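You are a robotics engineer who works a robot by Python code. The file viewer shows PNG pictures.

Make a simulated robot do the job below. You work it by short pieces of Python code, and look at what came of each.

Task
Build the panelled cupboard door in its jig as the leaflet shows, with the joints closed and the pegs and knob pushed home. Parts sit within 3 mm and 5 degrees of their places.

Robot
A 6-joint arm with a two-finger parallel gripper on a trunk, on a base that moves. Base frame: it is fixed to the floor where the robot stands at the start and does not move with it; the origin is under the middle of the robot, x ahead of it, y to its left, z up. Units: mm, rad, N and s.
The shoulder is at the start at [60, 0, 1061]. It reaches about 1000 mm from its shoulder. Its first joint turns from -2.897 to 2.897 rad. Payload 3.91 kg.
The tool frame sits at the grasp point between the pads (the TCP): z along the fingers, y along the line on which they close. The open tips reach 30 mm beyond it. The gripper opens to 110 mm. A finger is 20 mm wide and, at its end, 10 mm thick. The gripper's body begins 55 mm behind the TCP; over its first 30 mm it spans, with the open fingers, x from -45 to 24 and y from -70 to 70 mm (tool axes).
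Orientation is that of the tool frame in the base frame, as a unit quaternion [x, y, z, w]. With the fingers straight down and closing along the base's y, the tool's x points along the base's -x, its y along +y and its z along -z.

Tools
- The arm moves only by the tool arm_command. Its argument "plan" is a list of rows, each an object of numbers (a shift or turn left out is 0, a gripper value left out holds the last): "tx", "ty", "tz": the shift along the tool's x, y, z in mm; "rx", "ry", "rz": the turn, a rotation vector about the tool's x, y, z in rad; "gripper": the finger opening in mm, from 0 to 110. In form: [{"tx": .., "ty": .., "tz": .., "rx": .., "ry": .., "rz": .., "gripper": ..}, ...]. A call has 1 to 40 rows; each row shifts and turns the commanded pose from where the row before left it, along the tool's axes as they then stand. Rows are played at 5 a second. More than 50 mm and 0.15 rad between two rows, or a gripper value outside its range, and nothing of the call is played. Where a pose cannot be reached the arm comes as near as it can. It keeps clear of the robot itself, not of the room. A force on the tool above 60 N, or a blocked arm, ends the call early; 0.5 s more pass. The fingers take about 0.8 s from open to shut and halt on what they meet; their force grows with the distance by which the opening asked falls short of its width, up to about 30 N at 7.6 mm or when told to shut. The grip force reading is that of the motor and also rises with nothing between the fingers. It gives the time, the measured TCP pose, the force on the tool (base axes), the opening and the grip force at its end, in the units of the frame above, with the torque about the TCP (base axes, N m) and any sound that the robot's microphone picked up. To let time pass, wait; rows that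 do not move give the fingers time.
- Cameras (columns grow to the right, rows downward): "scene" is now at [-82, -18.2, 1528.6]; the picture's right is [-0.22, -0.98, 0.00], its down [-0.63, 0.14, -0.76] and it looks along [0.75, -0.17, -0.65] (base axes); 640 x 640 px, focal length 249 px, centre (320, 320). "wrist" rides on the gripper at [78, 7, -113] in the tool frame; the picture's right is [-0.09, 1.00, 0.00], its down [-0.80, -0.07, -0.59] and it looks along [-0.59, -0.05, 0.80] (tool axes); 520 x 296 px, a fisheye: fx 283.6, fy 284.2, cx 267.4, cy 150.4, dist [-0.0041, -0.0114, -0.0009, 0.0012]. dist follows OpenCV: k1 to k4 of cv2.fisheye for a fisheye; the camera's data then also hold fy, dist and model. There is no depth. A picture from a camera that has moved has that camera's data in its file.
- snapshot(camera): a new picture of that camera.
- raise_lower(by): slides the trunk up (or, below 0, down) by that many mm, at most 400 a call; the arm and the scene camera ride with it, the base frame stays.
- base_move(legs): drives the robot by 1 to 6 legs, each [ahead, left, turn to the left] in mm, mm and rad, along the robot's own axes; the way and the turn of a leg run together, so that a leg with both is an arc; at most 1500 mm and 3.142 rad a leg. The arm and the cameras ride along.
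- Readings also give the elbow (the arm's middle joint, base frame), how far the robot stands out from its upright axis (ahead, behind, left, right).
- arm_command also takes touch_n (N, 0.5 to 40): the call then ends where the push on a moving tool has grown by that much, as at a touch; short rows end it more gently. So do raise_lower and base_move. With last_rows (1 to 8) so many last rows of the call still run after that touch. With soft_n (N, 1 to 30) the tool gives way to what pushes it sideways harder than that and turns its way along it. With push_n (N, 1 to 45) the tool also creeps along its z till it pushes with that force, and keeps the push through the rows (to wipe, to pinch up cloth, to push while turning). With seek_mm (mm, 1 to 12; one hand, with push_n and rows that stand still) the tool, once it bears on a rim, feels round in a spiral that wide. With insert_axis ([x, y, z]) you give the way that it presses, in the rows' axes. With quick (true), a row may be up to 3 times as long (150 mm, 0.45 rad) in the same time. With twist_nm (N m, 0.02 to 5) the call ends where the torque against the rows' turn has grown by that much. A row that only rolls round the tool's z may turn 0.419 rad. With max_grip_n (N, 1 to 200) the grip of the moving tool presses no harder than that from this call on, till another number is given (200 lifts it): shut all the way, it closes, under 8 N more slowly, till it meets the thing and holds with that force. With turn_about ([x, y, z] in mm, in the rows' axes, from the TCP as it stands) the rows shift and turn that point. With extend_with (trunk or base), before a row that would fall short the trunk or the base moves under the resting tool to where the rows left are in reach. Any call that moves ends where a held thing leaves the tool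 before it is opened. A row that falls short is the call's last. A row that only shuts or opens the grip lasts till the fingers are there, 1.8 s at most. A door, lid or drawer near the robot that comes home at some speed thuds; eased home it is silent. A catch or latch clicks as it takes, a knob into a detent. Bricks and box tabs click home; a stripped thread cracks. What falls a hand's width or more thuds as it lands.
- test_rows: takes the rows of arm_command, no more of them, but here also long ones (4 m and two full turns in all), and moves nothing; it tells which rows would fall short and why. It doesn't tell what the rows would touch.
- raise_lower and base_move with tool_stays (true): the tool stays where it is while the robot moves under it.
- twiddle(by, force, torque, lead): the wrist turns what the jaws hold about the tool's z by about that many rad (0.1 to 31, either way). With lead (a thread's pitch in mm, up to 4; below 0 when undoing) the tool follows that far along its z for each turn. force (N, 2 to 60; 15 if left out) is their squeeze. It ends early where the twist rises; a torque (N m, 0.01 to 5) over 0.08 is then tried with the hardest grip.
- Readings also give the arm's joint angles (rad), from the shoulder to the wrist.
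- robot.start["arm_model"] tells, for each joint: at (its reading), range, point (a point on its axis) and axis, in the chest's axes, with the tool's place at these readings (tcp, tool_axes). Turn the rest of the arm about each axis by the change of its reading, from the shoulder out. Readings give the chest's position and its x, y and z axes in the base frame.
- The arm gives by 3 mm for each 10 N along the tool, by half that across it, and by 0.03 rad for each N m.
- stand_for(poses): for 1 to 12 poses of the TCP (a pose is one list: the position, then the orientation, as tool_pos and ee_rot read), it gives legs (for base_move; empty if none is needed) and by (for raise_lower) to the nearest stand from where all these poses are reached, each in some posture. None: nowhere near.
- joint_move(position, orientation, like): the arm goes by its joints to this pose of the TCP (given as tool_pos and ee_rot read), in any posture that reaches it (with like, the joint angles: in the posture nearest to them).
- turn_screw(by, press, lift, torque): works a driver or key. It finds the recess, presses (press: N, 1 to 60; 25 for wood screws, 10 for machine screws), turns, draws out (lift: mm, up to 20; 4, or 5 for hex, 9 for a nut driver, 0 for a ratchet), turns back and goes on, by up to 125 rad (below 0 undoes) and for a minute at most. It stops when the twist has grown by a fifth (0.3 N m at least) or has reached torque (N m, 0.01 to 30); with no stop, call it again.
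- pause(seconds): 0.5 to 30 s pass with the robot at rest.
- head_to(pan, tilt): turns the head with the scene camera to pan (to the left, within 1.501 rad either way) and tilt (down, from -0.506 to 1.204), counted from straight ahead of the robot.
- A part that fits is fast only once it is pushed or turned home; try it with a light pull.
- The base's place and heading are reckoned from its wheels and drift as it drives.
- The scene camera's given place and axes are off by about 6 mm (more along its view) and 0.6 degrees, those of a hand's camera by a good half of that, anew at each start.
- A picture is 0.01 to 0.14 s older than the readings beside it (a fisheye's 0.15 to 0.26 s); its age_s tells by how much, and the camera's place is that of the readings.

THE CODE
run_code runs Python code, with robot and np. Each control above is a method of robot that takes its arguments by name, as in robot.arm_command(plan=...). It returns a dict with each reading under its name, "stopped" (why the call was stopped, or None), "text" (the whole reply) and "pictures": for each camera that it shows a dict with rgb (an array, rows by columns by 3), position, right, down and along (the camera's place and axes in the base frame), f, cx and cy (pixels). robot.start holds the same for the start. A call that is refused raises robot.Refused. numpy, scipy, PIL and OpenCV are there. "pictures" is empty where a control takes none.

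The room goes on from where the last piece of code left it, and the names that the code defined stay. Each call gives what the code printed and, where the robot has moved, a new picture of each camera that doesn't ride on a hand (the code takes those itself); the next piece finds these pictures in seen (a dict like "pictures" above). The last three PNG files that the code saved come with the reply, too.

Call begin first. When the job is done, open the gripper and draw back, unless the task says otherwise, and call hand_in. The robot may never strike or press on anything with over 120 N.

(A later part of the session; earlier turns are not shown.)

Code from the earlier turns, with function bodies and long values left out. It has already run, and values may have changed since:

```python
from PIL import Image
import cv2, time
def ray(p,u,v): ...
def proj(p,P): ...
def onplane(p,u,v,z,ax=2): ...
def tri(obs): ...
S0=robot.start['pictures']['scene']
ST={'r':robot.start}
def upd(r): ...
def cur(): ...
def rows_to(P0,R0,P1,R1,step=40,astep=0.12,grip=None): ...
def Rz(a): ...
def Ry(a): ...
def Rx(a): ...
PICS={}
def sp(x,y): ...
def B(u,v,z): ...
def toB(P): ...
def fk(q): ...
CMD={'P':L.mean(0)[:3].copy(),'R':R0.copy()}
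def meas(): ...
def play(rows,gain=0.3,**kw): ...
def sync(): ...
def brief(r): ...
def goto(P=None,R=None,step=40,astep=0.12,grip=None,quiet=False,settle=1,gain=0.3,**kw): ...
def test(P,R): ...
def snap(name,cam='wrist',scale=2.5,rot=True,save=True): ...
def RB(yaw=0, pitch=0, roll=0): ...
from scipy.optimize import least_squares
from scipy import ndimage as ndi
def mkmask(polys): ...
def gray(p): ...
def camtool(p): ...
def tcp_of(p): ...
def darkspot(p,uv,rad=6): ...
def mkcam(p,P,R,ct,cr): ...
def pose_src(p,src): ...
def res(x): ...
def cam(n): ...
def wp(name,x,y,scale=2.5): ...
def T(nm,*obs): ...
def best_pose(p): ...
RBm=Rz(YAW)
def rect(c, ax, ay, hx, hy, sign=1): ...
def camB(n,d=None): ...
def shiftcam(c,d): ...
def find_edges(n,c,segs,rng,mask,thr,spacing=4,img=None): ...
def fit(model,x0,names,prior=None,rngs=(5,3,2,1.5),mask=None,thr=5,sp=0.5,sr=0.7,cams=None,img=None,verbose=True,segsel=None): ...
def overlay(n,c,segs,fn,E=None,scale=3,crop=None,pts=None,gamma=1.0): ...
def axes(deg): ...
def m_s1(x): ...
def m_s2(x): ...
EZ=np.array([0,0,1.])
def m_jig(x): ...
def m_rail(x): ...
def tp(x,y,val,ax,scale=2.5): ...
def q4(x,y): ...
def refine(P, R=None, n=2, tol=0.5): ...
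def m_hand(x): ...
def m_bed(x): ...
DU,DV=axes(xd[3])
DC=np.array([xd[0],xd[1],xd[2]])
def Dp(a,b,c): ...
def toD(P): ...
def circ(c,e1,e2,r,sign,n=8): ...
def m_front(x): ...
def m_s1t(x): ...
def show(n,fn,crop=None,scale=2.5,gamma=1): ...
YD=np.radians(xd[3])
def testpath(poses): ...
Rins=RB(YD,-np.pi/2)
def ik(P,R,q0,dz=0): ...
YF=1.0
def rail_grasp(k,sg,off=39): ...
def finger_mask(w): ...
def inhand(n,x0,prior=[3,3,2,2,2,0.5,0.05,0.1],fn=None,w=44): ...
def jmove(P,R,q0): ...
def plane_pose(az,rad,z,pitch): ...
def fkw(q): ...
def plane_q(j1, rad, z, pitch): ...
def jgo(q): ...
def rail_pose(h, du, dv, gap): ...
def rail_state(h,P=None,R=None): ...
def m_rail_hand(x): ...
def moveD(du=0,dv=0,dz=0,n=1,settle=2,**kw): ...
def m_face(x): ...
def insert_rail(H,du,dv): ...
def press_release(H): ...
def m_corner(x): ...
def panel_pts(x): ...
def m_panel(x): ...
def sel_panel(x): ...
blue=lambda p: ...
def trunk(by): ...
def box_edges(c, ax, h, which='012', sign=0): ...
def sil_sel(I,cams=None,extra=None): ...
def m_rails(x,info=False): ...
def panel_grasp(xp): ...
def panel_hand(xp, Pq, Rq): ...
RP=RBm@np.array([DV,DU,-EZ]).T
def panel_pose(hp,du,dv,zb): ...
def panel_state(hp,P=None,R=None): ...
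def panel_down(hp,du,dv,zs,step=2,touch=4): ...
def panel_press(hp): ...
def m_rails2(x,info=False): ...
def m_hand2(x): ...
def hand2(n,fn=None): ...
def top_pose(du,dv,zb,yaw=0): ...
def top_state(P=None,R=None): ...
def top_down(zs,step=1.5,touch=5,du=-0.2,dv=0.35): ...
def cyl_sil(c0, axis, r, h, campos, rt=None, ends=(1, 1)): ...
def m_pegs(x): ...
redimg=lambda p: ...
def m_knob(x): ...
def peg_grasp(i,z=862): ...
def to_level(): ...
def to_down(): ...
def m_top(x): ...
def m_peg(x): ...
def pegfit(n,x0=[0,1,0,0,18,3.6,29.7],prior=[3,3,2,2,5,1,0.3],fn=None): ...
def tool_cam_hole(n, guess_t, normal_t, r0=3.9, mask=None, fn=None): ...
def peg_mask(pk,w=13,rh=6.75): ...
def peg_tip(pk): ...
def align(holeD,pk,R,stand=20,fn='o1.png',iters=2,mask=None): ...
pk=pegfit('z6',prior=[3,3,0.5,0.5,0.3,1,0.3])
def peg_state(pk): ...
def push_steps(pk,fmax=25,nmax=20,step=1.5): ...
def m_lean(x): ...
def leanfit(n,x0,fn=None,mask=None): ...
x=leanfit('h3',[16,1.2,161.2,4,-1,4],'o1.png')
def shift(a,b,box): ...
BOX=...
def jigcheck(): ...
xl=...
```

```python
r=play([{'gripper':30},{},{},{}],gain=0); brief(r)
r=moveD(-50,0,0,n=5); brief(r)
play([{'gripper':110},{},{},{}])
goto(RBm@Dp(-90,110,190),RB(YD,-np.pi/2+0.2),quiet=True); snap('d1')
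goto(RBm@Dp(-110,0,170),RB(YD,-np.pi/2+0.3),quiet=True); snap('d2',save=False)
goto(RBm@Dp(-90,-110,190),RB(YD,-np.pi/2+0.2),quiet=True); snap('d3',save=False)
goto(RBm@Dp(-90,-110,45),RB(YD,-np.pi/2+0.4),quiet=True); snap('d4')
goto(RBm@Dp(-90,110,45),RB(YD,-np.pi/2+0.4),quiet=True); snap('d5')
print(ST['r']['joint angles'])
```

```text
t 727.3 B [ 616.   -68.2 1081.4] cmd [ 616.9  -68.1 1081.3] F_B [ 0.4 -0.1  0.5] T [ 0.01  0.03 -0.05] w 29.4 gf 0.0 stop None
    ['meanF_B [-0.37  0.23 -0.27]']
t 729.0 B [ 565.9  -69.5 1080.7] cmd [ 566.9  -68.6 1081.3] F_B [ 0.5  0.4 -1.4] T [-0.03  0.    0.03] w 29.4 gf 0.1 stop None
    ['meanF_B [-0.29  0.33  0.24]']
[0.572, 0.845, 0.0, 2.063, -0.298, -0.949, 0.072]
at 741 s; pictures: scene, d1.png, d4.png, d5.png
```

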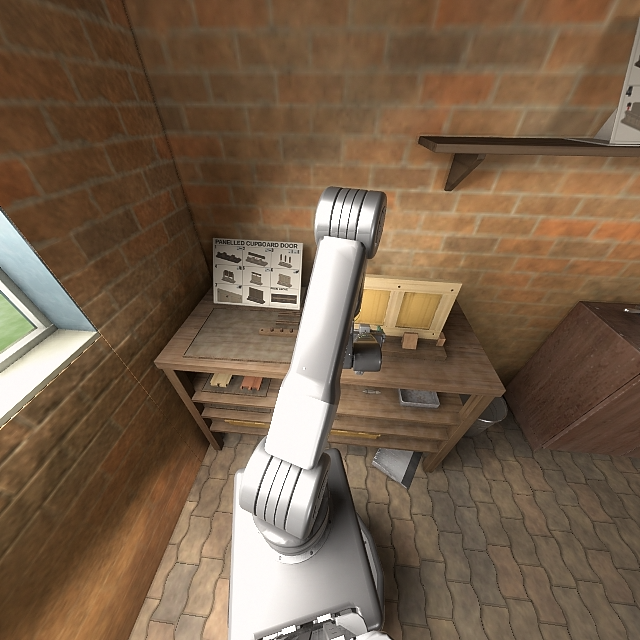

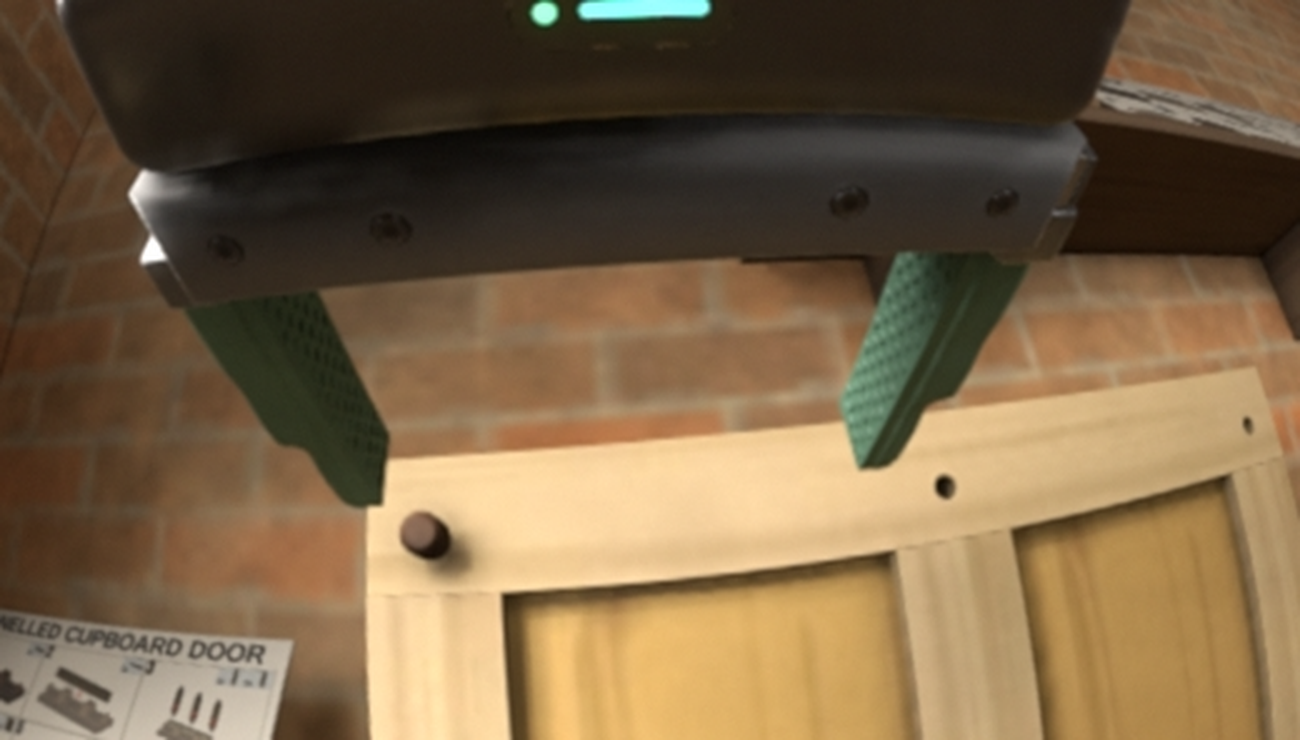

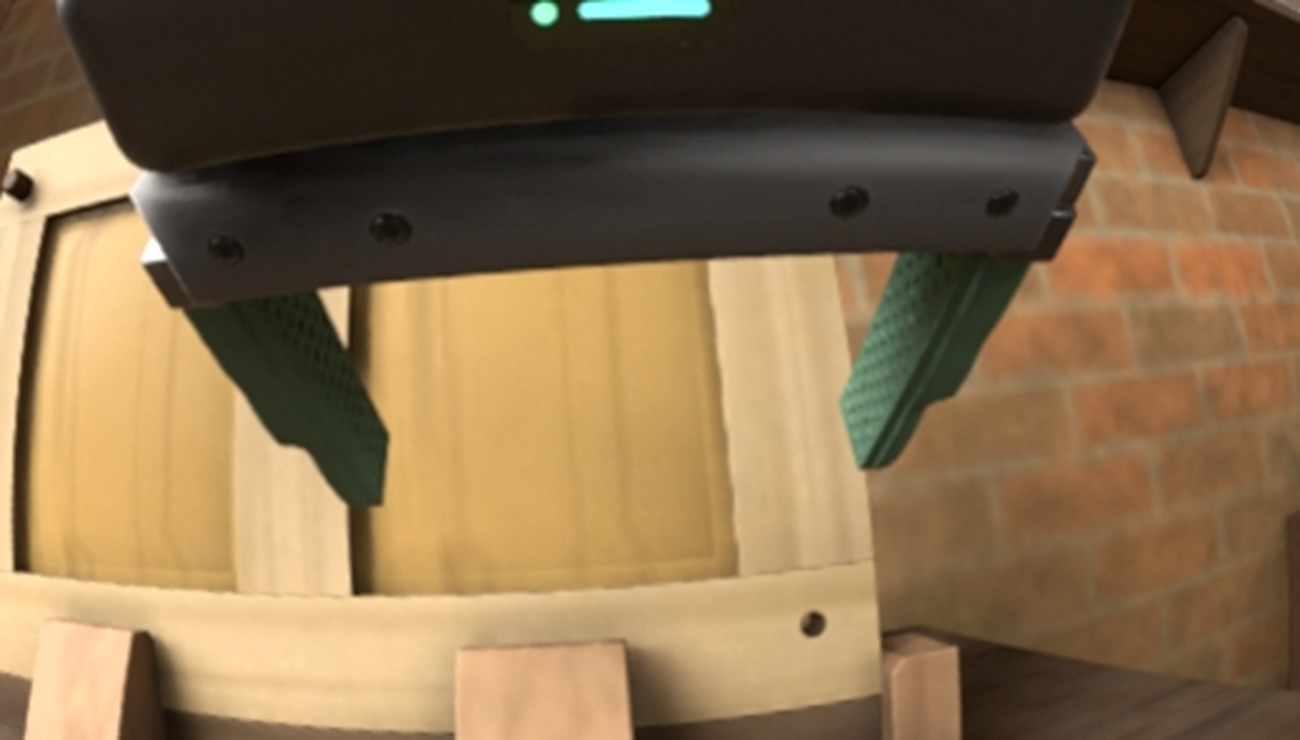

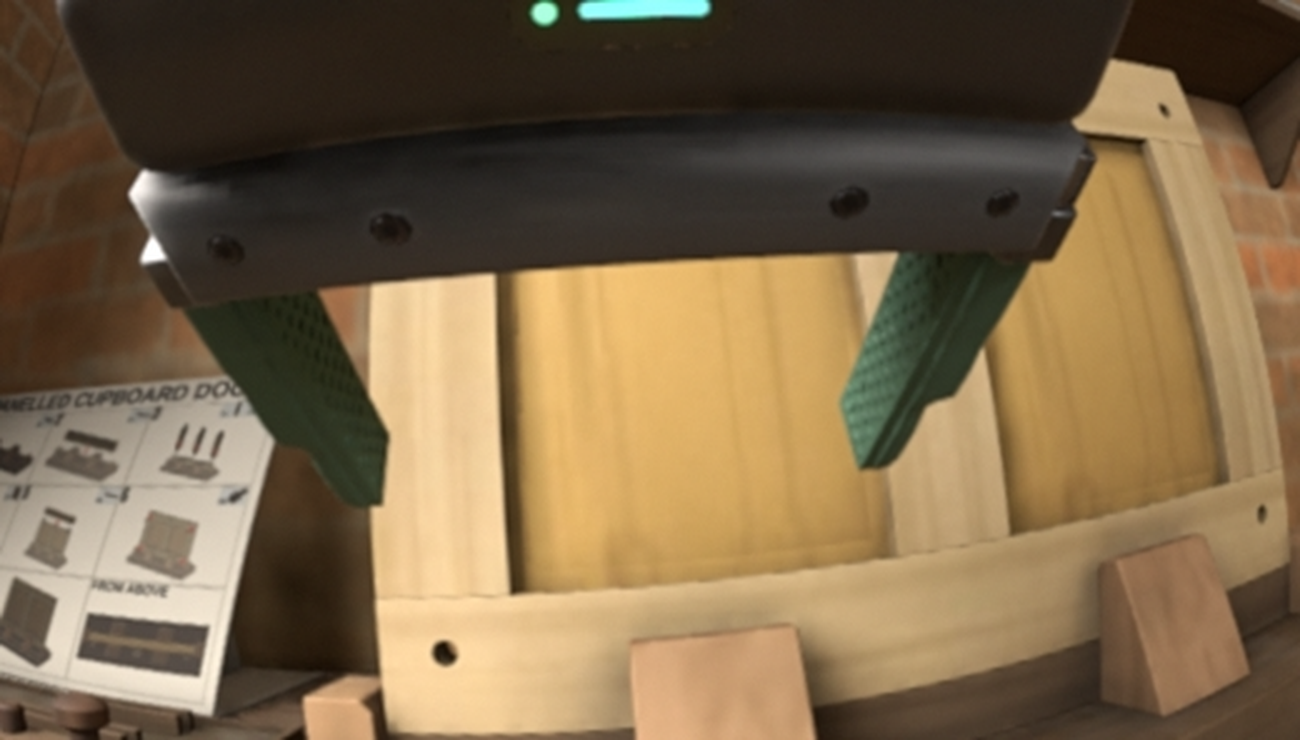

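```python
DC0,DU0,DV0=DC.copy(),DU.copy(),DV.copy()
def m_door(x,holes=((167,-17.9),(-167,-17.9),(0,None),(-167,None))):
    u,v,z,yaw,lean,sl,Lr,sc=x; eu,ev=axes(yaw); up=EZ+np.radians(lean)*eu-sl/1000*ev; evv=ev+sl/1000*EZ; o=np.array([u,v,z])-11*eu
    P=lambda b,c:o+b*sc*evv+c*up; S=[]
    for a,b in[(-186,0),(0,186)]: S.append((P(a,Lr+44.9),P(b,Lr+44.9),-EZ,0))
    for a,b in[(-140,-27),(27,140)]: S.append((P(a,Lr),P(b,Lr),EZ,1))
    for a,b in[(-180,-125),(-45,45),(125,180)]: S.append((P(a,-44.9),P(b,-44.9),EZ,1))
    for s in(1,-1):
        S.append((P(s*189,0),P(s*189,100),-s*ev,0)); S.append((P(s*189,100),P(s*189,Lr+42),-s*ev,0))
    for b,c in holes: S+=circ(P(b,Lr+17.97 if c is None else c),ev,EZ,3.9,-1)
    return S
xD,cs,E=fit(m_door,[655.5,-233.5,900,-1.2,0,3,160.5,1],['d1','d2','d3','d4','d5'],prior=[10,10,10,3,2,10,3,0.02],rngs=(6,3,2,1.5),thr=4)
overlay('d2',cs['d2'],m_door(xD),'o1.png',E['d2'],scale=2.5)
def set_door(x):
    global DC,DU,DV,YD,Rins,RP
    DC=np.array(x[:3],float); DU,DV=axes(x[3]); YD=np.radians(x[3]); Rins=RB(YD,-np.pi/2); RP=RBm@np.array([DV,DU,-EZ]).T
set_door(xD)
goto(RBm@Dp(-100,110,200),Rins,quiet=True)
to_down()
goto(RBm@Dp(-60,150,330),RB(-0.8),quiet=True)
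goto(RBm@Dp(-12,205,262),RB(-np.pi/2+YD,0),quiet=True); snap('d6',save=False)
show('d6','o2.png',(450,270,850,740),6,0.8)
```

```text
x [ 656.13 -233.88  900.32   -0.72   -0.07    3.5   159.57    1.  ] 
sd [0.42 0.25 0.31 0.05 0.08 0.42 0.33 0.  ] n 853 med 0.18 D [0.96 0.69 0.62 0.75 0.37 0.75]
[ 539.6  -37.3 1190.9] [0.302, 0.173, 0.0, 2.047, -0.003, -0.429, 0.003] None
[ 539.6  -38.1 1189.9] [0.3, 0.155, 0.0, 1.695, -0.005, 0.59, 0.005] None
[ 539.7  -38.6 1189.9] [0.3, 0.367, 0.0, 1.307, -0.003, 1.367, 0.002] None
at 754 s; pictures: scene, o1.png, o2.png
```

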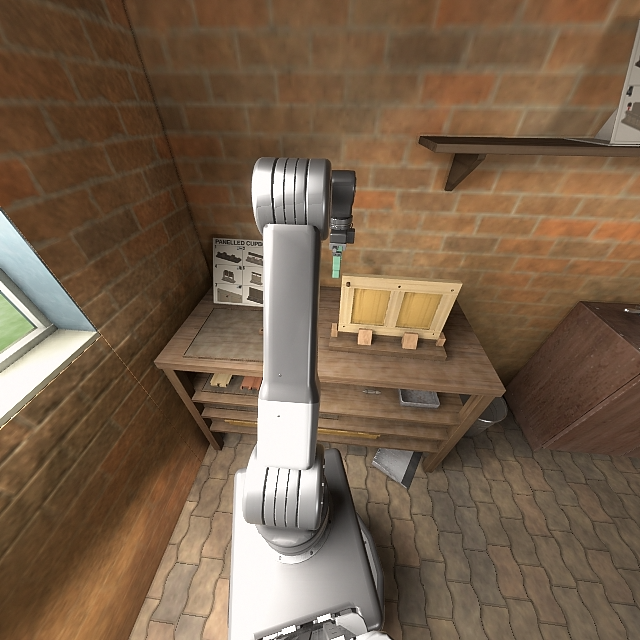

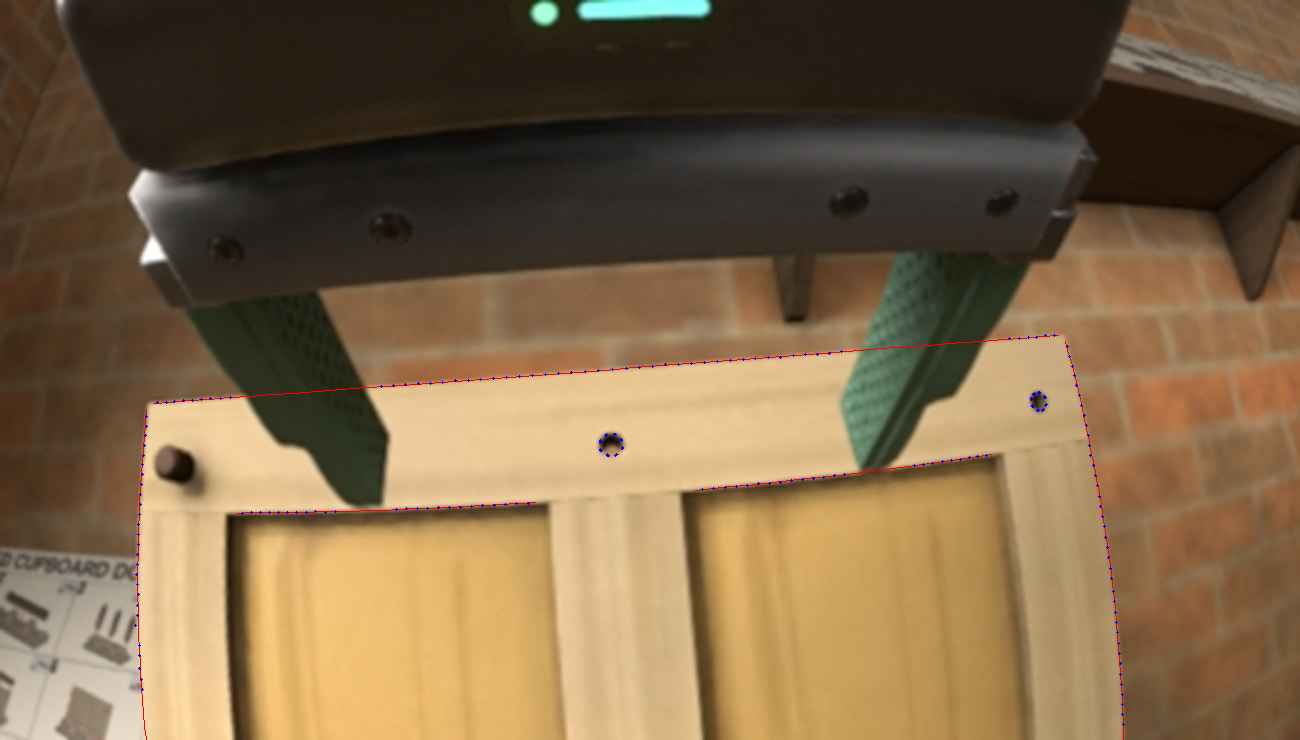

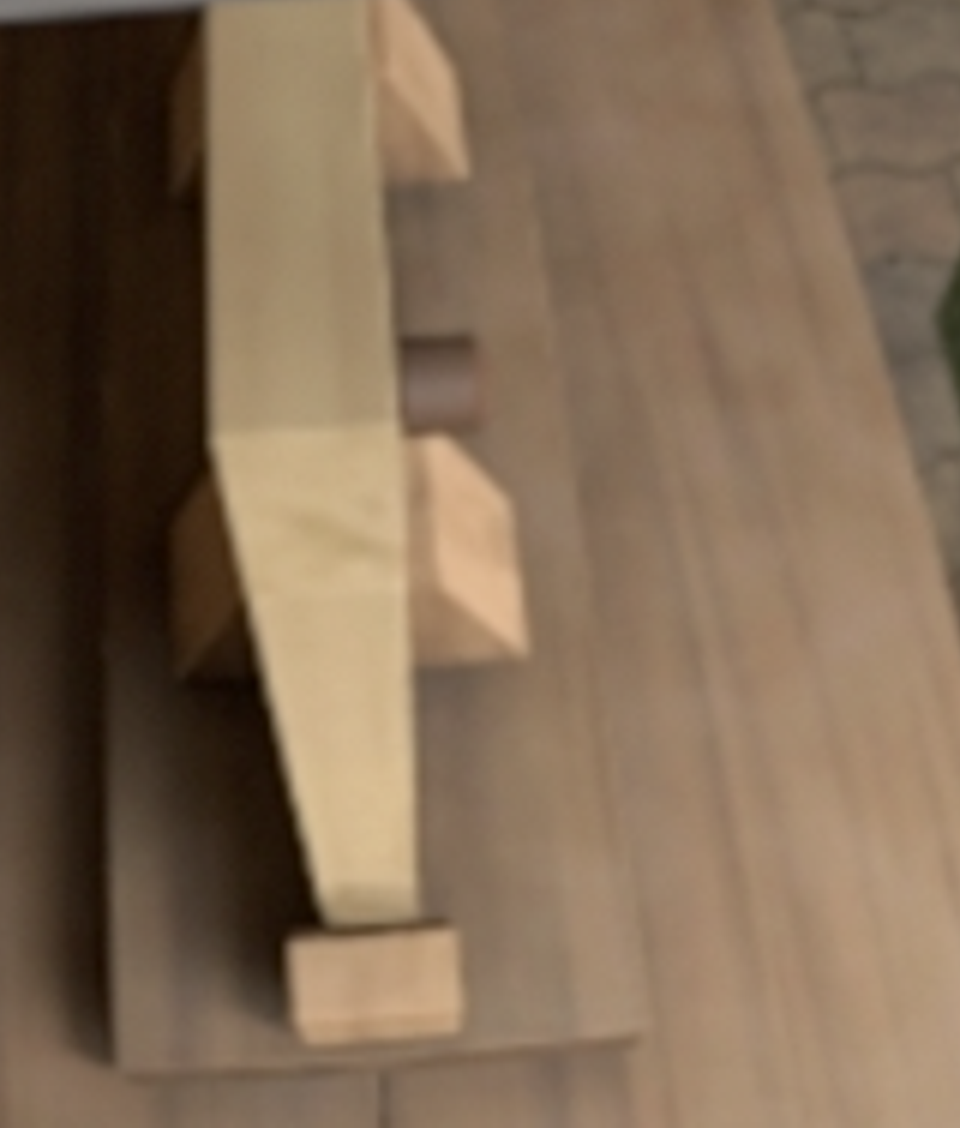

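```python
Rtop=RB(-np.pi/2+YD,0)
goto(RBm@Dp(-21,190,245),Rtop,quiet=True); snap('d7',save=False)
def pinch_top(dv,protr=12,w0=56):
    P=RBm@Dp(-protr/2,dv,199)-YF*Rtop[:,1]
    goto(P+[0,0,45],Rtop,grip=w0,quiet=True); refine(P+[0,0,45],Rtop,2)
    r=goto(P,Rtop,step=8,touch_n=3)
    if r['stopped']: return r
    snap('n1',save=False)
    r=play([{'gripper':protr+22+5},{},{}],gain=0)
    r=play([{'gripper':0},{},{},{},{}],gain=0); brief(r)
    snap('n2',save=False); print('width',ST['r']['width'])
    r=play([{'gripper':w0},{},{},{}],gain=0)
    goto(CMD['P']+[0,0,50],step=15,quiet=True)
    return r
pinch_top(166.5)
goto(RBm@Dp(-21,190,245),Rtop,grip=110,quiet=True); snap('d8',save=False)
Image.fromarray(np.hstack([np.array(show(n,None,(500,380,720,560),10,0.8)) for n in('d7','d8')])).save('o1.png')
Image.fromarray(np.hstack([np.array(show(n,None,(400,260,850,640),5,0.8)) for n in('n1','n2')])).save('o2.png')
```

```text
err B [-0.13 -1.3  -0.63] rot mrad [5.6 0.9 6. ]
t 759.5 B [ 652.8  -67.4 1100.2] cmd [ 651.7  -67.3 1099.6] F_B [-0.5  0.6 -0.1] T [-0.01 -0.   -0.02] w 55.9 gf 0.0 stop None
t 767.2 B [ 652.3  -67.4 1100.5] cmd [ 651.7  -67.3 1099.6] F_B [ 0.7 -0.4  0.6] T [0.04 0.   0.  ] w 34.5 gf 30.4 stop None
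    ['meanF_B [-0.23 -0.44  0.52]']
width 34.5
at 773 s; pictures: scene, o1.png, o2.png
```

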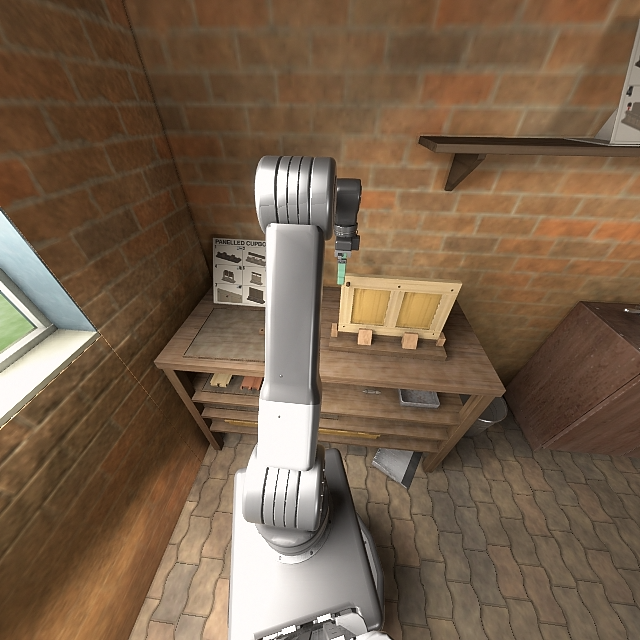

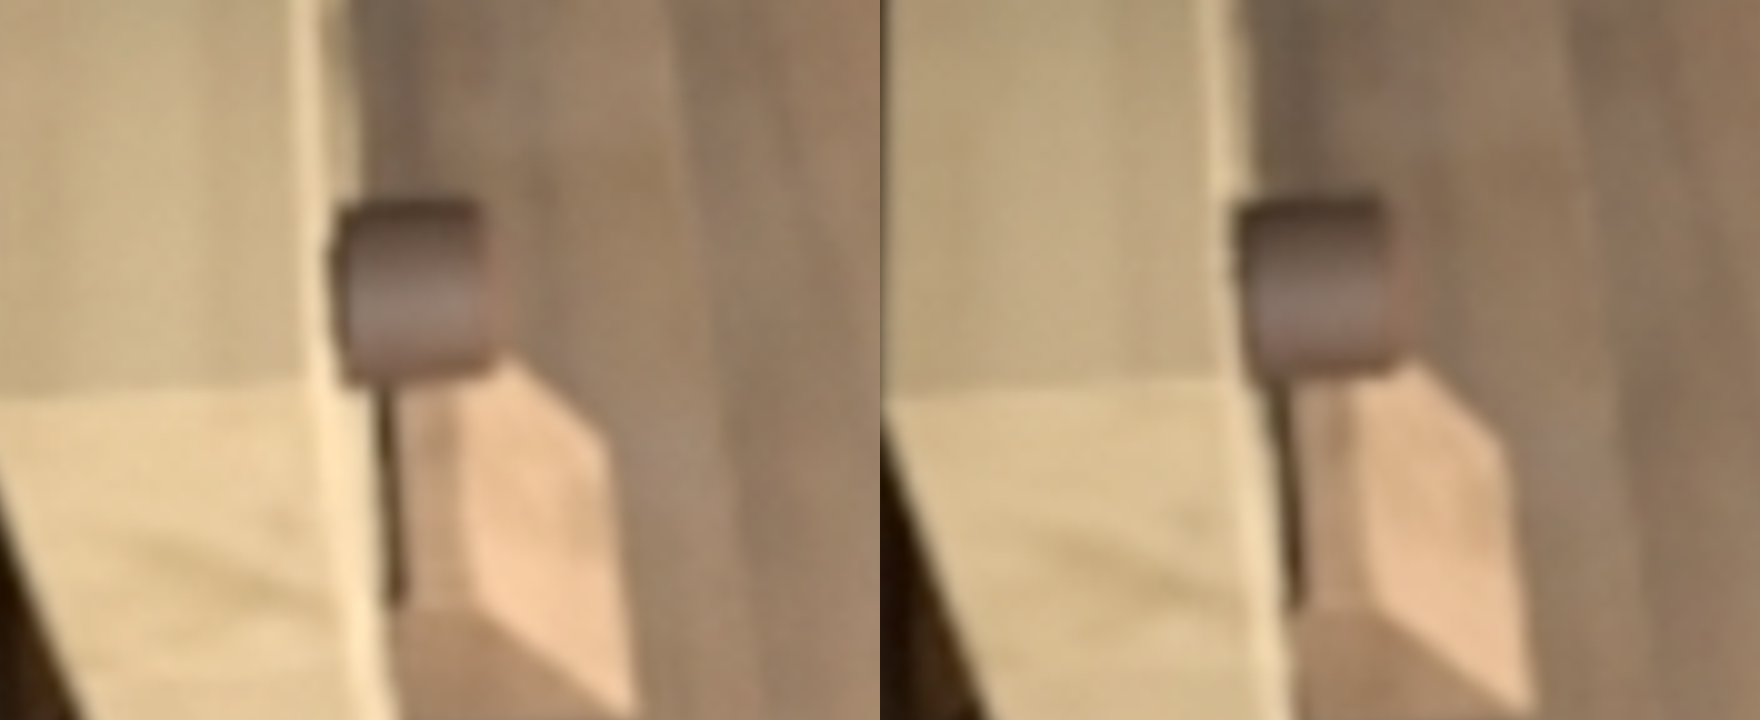

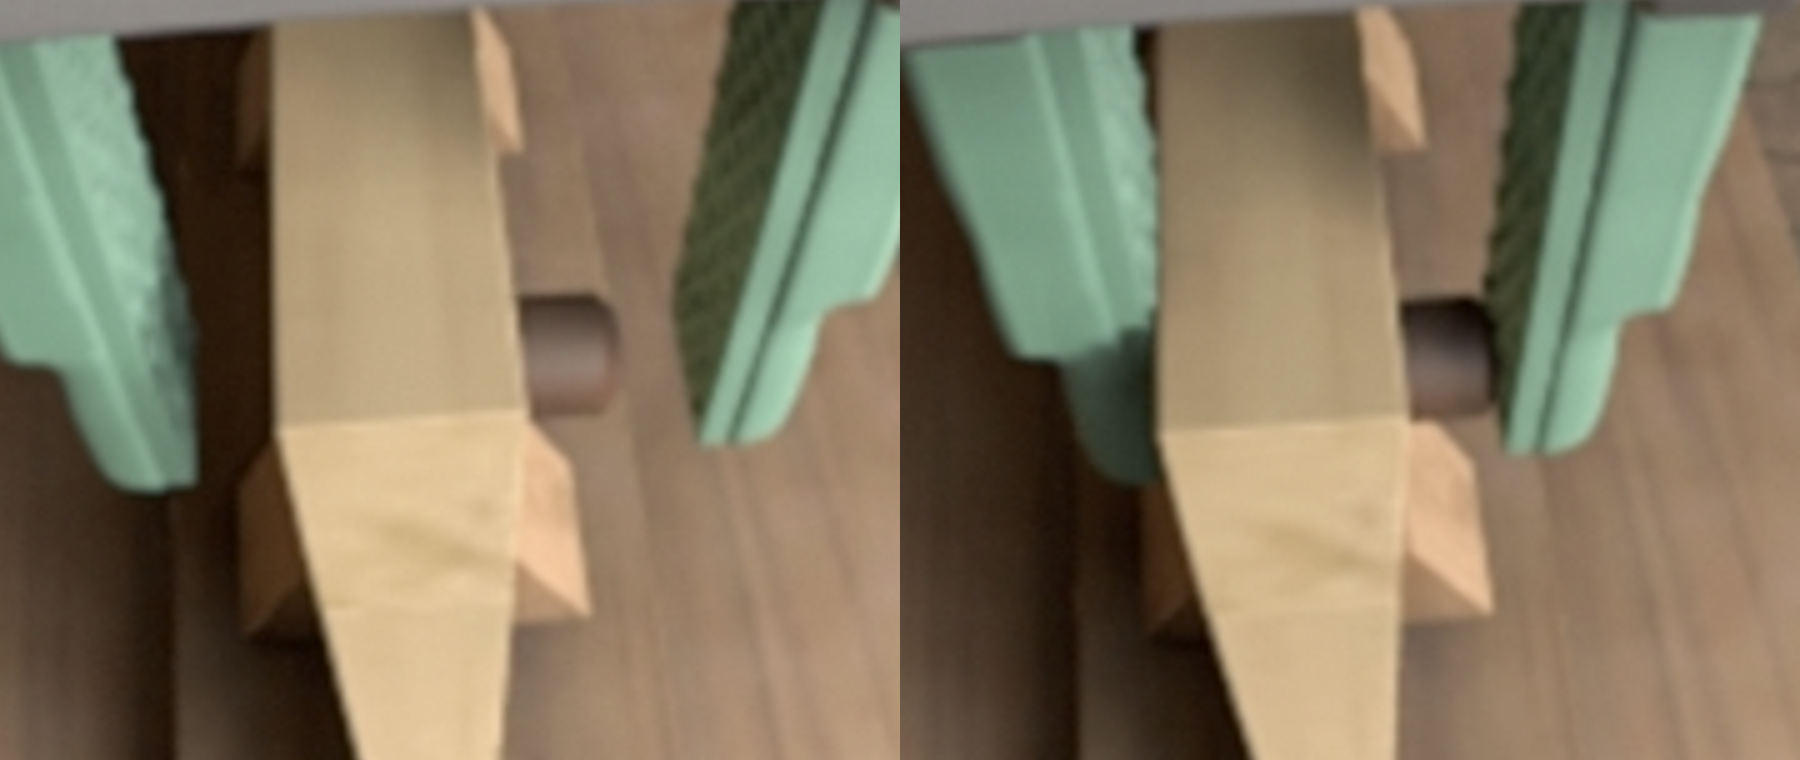

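```python
def pick_peg(i):
    Pg,Rg=peg_grasp(i,860.2); Pg=Pg+B(0,0.6,0)
    goto(B(560,120,1150),RB(-0.4),quiet=True)
    goto(Pg+[0,0,70],Rg,grip=23,quiet=True)
    refine(Pg+[0,0,20],Rg,3)
    r=goto(Pg,Rg,step=3,touch_n=3,settle=2)
    if r['stopped']: goto(CMD['P']+[0,0,1.2],quiet=True)
    r=play([{'gripper':0},{},{},{}]); brief(r)
    snap('y3',save=False); Pq=toB(best_pose(PICS['y3'])[0]); print('grasp',Pq,'z0',Pq[2]-830.6)
    r=goto(CMD['P']+[0,0,30],step=4,settle=2,touch_n=10)
    goto(B(600,200,1000),quiet=True)
    goto(B(540,100,1190),RB(0),quiet=True)
    return Pq[2]-830.6
def door_face(x,b,c):
    u,v,z,yaw,lean,sl,Lr,sc=x; eu,ev=axes(yaw); up=EZ+np.radians(lean)*eu-sl/1000*ev; evv=ev+sl/1000*EZ
    return np.array([u,v,z])-11*eu+b*sc*evv+c*up
def track(n,x0,b,c,pk,fn=None,mask=None,holes=((0,None),),rngs=(6,4,2,1.5)):
    # door pose from one picture; the parameters are taken about the hole (b,c)
    h0=door_face(x0,b,c)
    def full(y):
        x=np.array(x0,float); x[3:6]=y[3:6]; x[:3]+=h0+y[:3]-door_face(x,b,c); return x
    model=lambda y:m_door(full(y),holes)
    y,cs,E=fit(model,np.r_[0,0,0,x0[3:6]],[n],prior=[10,3,3,1.5,3,6],mask=peg_mask(pk) if mask is None else mask,rngs=rngs,sp=0.01,sr=0.01,thr=3,verbose=False)
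    x=full(y)
    if fn: overlay(n,cs[n],model(y),fn,E[n],scale=2.5)
    P,R=best_pose(PICS[n]); hb=toB(P+R@np.array([pk[0],pk[1],pk[6]])); d=door_face(x,b,c)-hb
    print('door',x[:6].round(2),'n',len(E[n]),'hole-head',np.array([d@DU,d@DV,d[2]]).round(1))
    return x,d@DU
z0=pick_peg(1)
to_level()
goto(RBm@Dp(-110,-100,230),Rins,quiet=True)
Rp=RB(YD,-np.pi/2+0.03)
goto(RBm@Dp(-100,-167,182),Rp,quiet=True); snap('z6',save=False)
pk=pegfit('z6',x0=[0.7,1.2,0,0,18,3.55,z0],prior=[3,3,0.5,0.5,0.3,1,0.3],fn='o2.png'); print(peg_tip(pk))
xT,gap=track('z6',xD,-167,177.5,pk,'o3.png',holes=((0,None),(-167,None)))
hole=toD(door_face(xT,-167,177.5)); print(hole)
dist=align(hole,pk,Rp,iters=3)
```

```text
err B [-0.22 -0.13  0.3 ] rot mrad [0.  0.  3.4]
t 781.2 B [646.4 225.9 860.3] cmd [646.8 225.1 860.2] F_B [0.  0.2 0.6] T [-0.01  0.02  0.03] w 22.7 gf 0.0 stop None
    ['meanF_B [ 0.22  0.38 -0.11]']
t 782.5 B [646.3 226.3 860.5] cmd [646.7 225.5 860.3] F_B [-0.3 -0.7  0.2] T [-0.03 -0.01 -0.01] w 12.8 gf 29.8 stop None
    ['meanF_B [-0.04 -0.   -0.01]']
grasp [645.879 225.857 859.854] z0 29.253713318887208
t 785.2 B [645.1 224.  890.9] cmd [646.2 225.  890.5] F_B [-0.1  1.   0.2] T [-0.   -0.02  0.04] w 12.8 gf 29.5 stop None
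    ['meanF_B [-0.35  0.    0.34]']
[ 539.8  -35.5 1189. ] [0.297, 0.154, 0.0, 1.696, -0.003, 0.593, 0.003] None
[ 539.2  -35.2 1190.9] [0.295, 0.173, 0.0, 2.049, 0.005, -0.429, 0.0] None
[ 539.3  -34.8 1189. ] [0.295, 0.262, 0.0, 2.114, 0.005, -0.78, -0.002] None
x [-0.4   1.21 -0.45 -0.12 17.82  3.36 29.34] 
sd [0.23 0.11 0.42 0.35 0.28 0.13 0.3 ] n 48 med 0.28 D [0. 0. 0. 0. 0. 0.]
[-0.545  1.176 47.16 ]
door [ 660.18 -232.98  902.02   -0.44   -1.01    3.09] n 156 hole-head [63.  -0.6 -2.5]
[  -9.267 -167.348  178.675]
err B [-1.35 -0.33 -0.09] rot mrad [ 0.2 -5.6  1.6]
hole off [ 0.07 -0.43  3.9 ] n 43
tip to face 20.3 lateral B [-0.01 -0.55 -0.75]
hole off [-0.24 -0.52  3.91] n 42
tip to face 20.1 lateral B [-0.01 -0.59  0.22]
hole off [ 0.1  -0.06  3.9 ] n 42
tip to face 19.8 lateral B [-0.01 -0.65  0.14]
at 803 s; pictures: scene, o2.png, o3.png, o1.png
```

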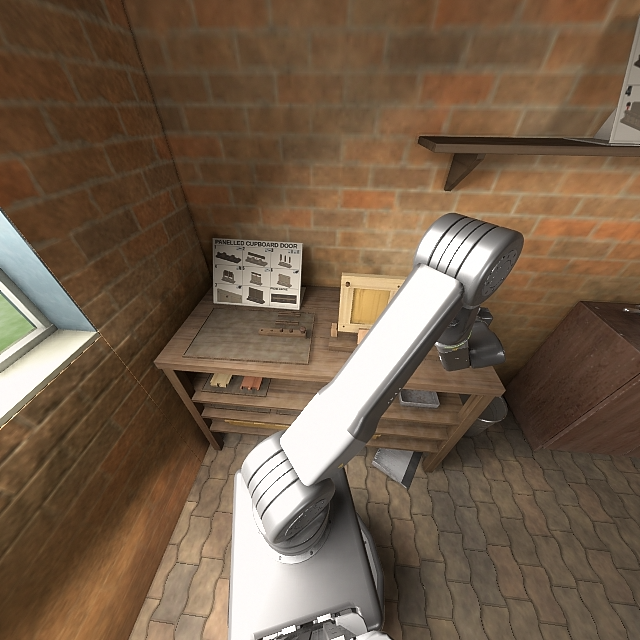

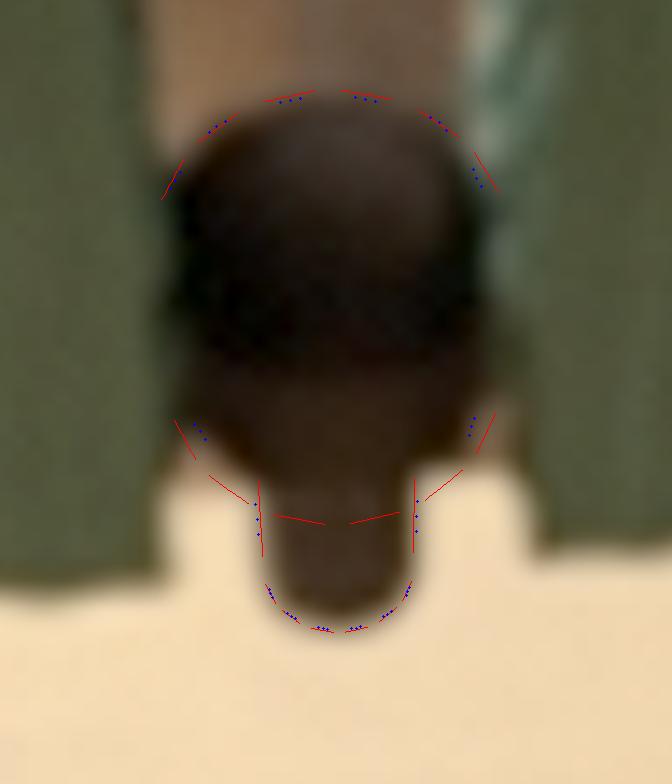

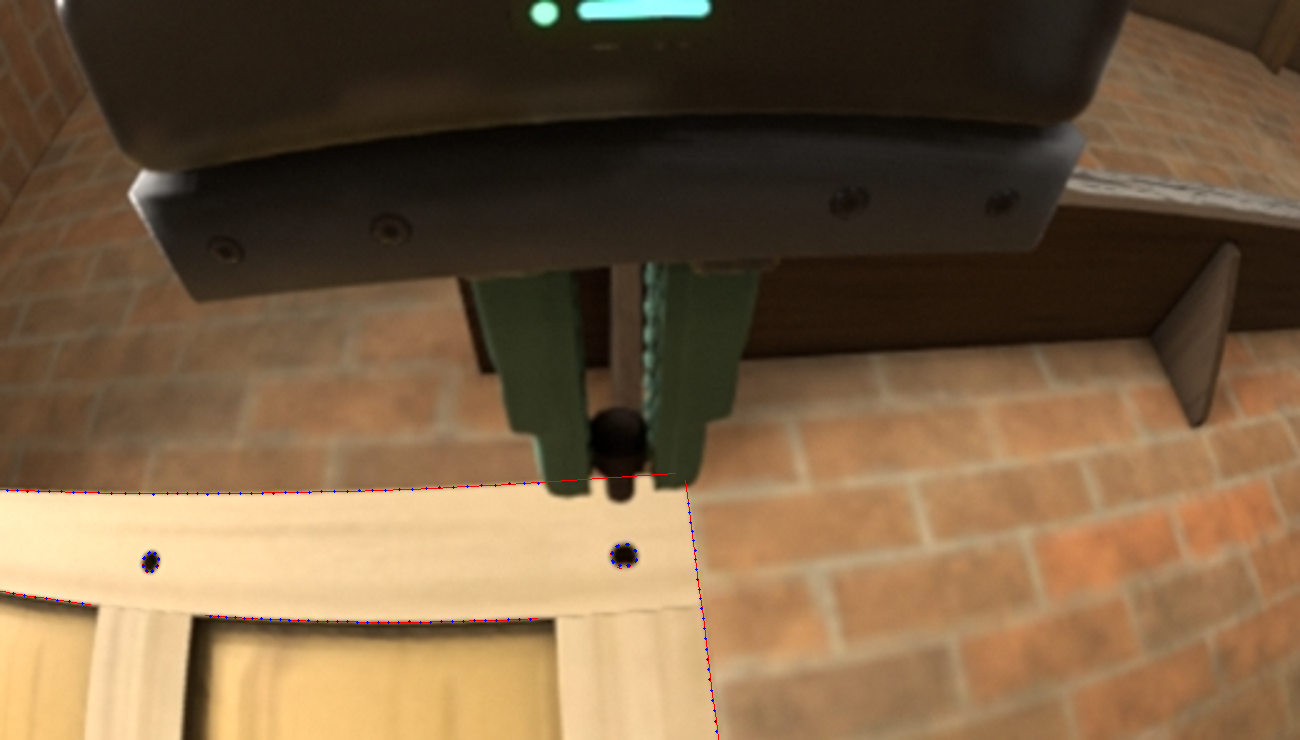

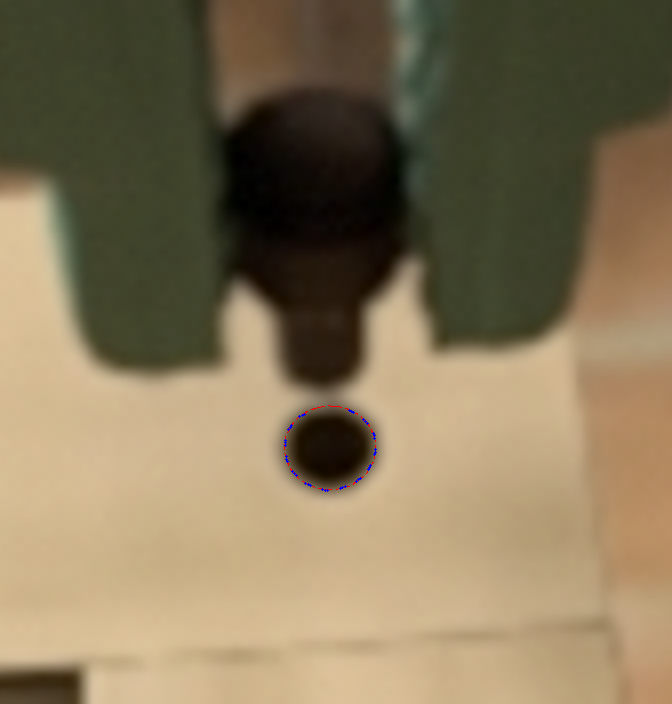

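```python
r=moveD(12,0.6,0,n=6,touch_n=3); brief(r)
snap('h1',save=False); xT,gap=track('h1',xD,-167,177.5,pk)
def peg_in(xT,b,c,pk,fmax=4.5,gmin=3.0,maxtravel=48,holes=((0,None),),mask=None):
    tot=0
    while tot<maxtravel:
        for k in range(2):
            r=moveD(2,0,0,n=2,settle=3); tot+=2; F=toB(r['mean force'])
            if -F[0]>fmax: break
        print(tot,F.round(1),end=' ')
        snap('h2',save=False); xT,gap=track('h2',xT,b,c,pk,holes=holes,mask=mask)
        if -F[0]>fmax or gap<gmin or r['stopped']: break
    return xT,gap
xT,gap=peg_in(xT,-167,177.5,pk)
xT,gap=track('h2',xT,-167,177.5,pk,'o1.png')
```

```text
t 804.9 B [ 590.8 -402.1 1080.8] cmd [ 588.8 -402.6 1079.3] F_B [-0.4 -0.8  0.5] T [ 0.03  0.03 -0.01] w 12.7 gf 30.0 stop None
    ['meanF_B [-0.33 -0.36  0.35]']
door [ 658.25 -233.36  901.89   -0.67   -0.37    5.09] n 119 hole-head [24.6  0.3 -1.6]
4 [-0.   0.  -0.1] door [ 658.11 -233.07  902.25   -0.51    0.63    4.6 ] n 121 hole-head [23.7 -0.2 -0. ]
8 [-0.4 -0.8 -1. ] door [ 658.11 -232.83  902.43   -0.36    1.23    5.65] n 120 hole-head [23.5 -0.3  0.1]
12 [-0.2 -0.2 -0.6] door [ 657.73 -233.    902.5    -0.76    0.76    6.17] n 121 hole-head [16.3  0.2  0.9]
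16 [-0.1 -0.4 -0.4] door [ 658.4  -232.76  902.64   -0.9     1.65    6.14] n 122 hole-head [15.1 -0.1  0.9]
20 [-0.3 -0.6 -2. ] door [ 658.31 -232.9   902.47   -0.94    2.74    4.83] n 121 hole-head [13.6 -0.   0.9]
24 [-0.3 -0.1 -1.3] door [ 658.31 -233.26  902.99   -0.83    2.85    4.04] n 124 hole-head [10.5  0.2  1.2]
28 [-1.3  0.3 -2.5] door [ 658.1  -233.1   903.     -0.59    2.82    5.27] n 124 hole-head [7.  0.5 1.5]
32 [-2.9  0.4 -4. ] door [ 660.02 -233.3   902.97   -0.64    2.66    4.96] n 124 hole-head [4.6 0.4 1.3]
36 [-3.8 -0.3 -0.4] door [ 658.52 -232.67  903.43   -0.46    3.37    5.56] n 125 hole-head [2.5 0.2 1.7]
door [ 658.47 -232.65  903.44   -0.46    3.38    5.66] n 125 hole-head [2.5 0.2 1.6]
at 830 s; pictures: scene, o1.png
```

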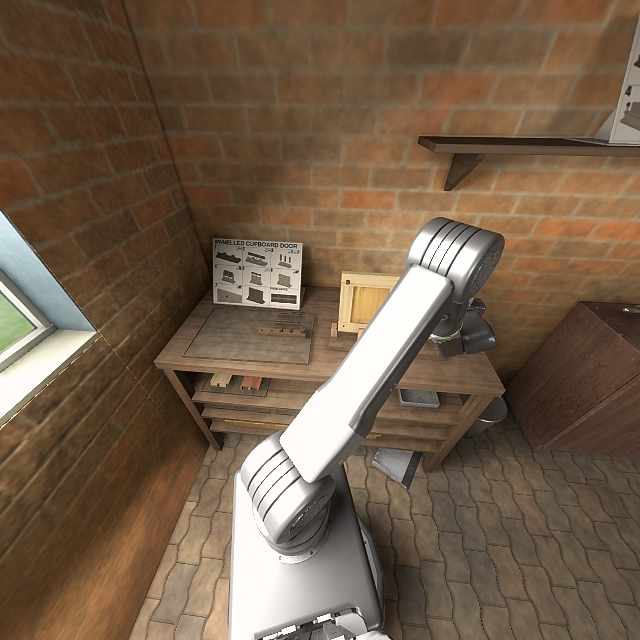

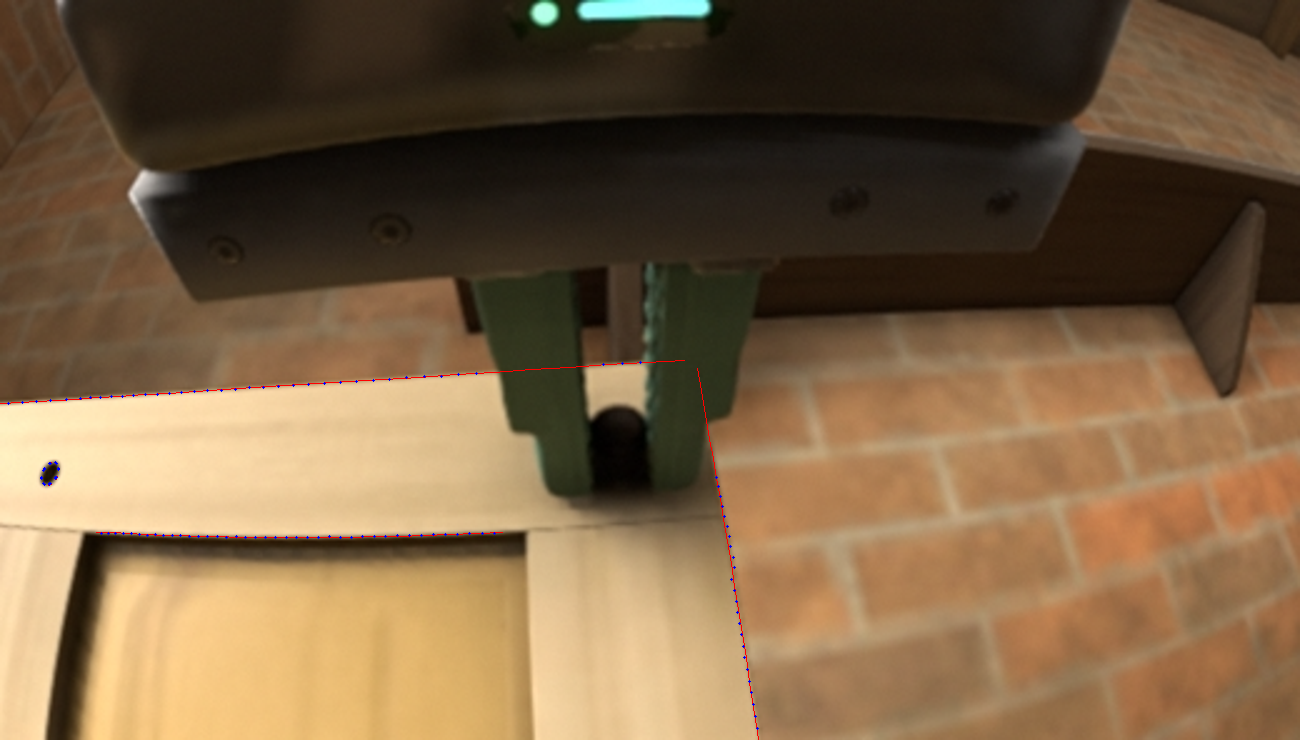

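```python
def unlean(xT,b,c,pk,target,holes=((0,None),),mask=None):
    for k in range(6):
        e=(door_face(xT,b,c)-target)@DU
        if e<1.0: break
        r=moveD(-min(4.5,e),0,0,n=3); print(round(e,1),toB(r['mean force']).round(1),end=' ')
        x0=xT.copy(); x0[4]-=np.degrees(min(3.5,e)/200)
        snap('h2',save=False); xT,gap=track('h2',x0,b,c,pk,holes=holes,mask=mask)
    return xT
tgt=door_face([658.25,-233.36,901.89,-0.67,-0.37,5.09,*xD[6:]],-167,177.5)
xT=unlean(xT,-167,177.5,pk,tgt)
r=play([{'gripper':30},{},{},{}],gain=0); brief(r)
r=moveD(-55,0,0,n=5); brief(r)
play([{'gripper':110},{},{},{}])
goto(RBm@Dp(-100,-110,190),RB(YD,-np.pi/2+0.2),quiet=True); snap('d3')
goto(RBm@Dp(-110,0,170),RB(YD,-np.pi/2+0.3),quiet=True); snap('d2',save=False)
x,cs,E=fit(lambda x:m_door(x,((0,None),)),xD,['d2','d3'],prior=[10,10,10,3,2,10,0.1,0.0001],rngs=(6,3,2,1.5),thr=4)
```

```text
12.5 [-0.   0.3 -0.8] door [ 659.03 -233.07  902.61   -0.69    2.35    4.96] n 124 hole-head [2.2 0.3 1.3]
9.2 [-0.3 -0.2 -0.5] door [ 657.62 -232.75  902.91   -0.78    1.42    6.57] n 125 hole-head [2.2 0.2 1.2]
4.6 [-0.1  0.3 -1.6] door [ 656.76 -232.78  902.7    -0.76    0.31    6.07] n 125 hole-head [2.2 0.2 1.1]
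t 836.0 B [ 612.7 -400.9 1078.6] cmd [ 611.3 -402.9 1079.3] F_B [-0.5  0.3  0.2] T [ 0.04 -0.02 -0.01] w 29.6 gf 0.0 stop None
    ['meanF_B [-0.04 -0.1  -0.44]']
t 837.5 B [ 558.  -400.4 1078.8] cmd [ 556.3 -402.2 1079.3] F_B [ 0.8 -0.3  0.1] T [0.01 0.01 0.  ] w 29.5 gf 0.1 stop None
    ['meanF_B [-0.32  0.52 -0.18]']
x [ 656.9  -232.99  900.99   -0.76   -0.01    3.55  159.57    1.  ] 
sd [0.59 0.41 0.39 0.08 0.16 0.74 0.1  0.  ] n 349 med 0.2 D [0.3  0.05 0.04 0.21 0.04 0.14]
at 842 s; pictures: scene, d3.png
```

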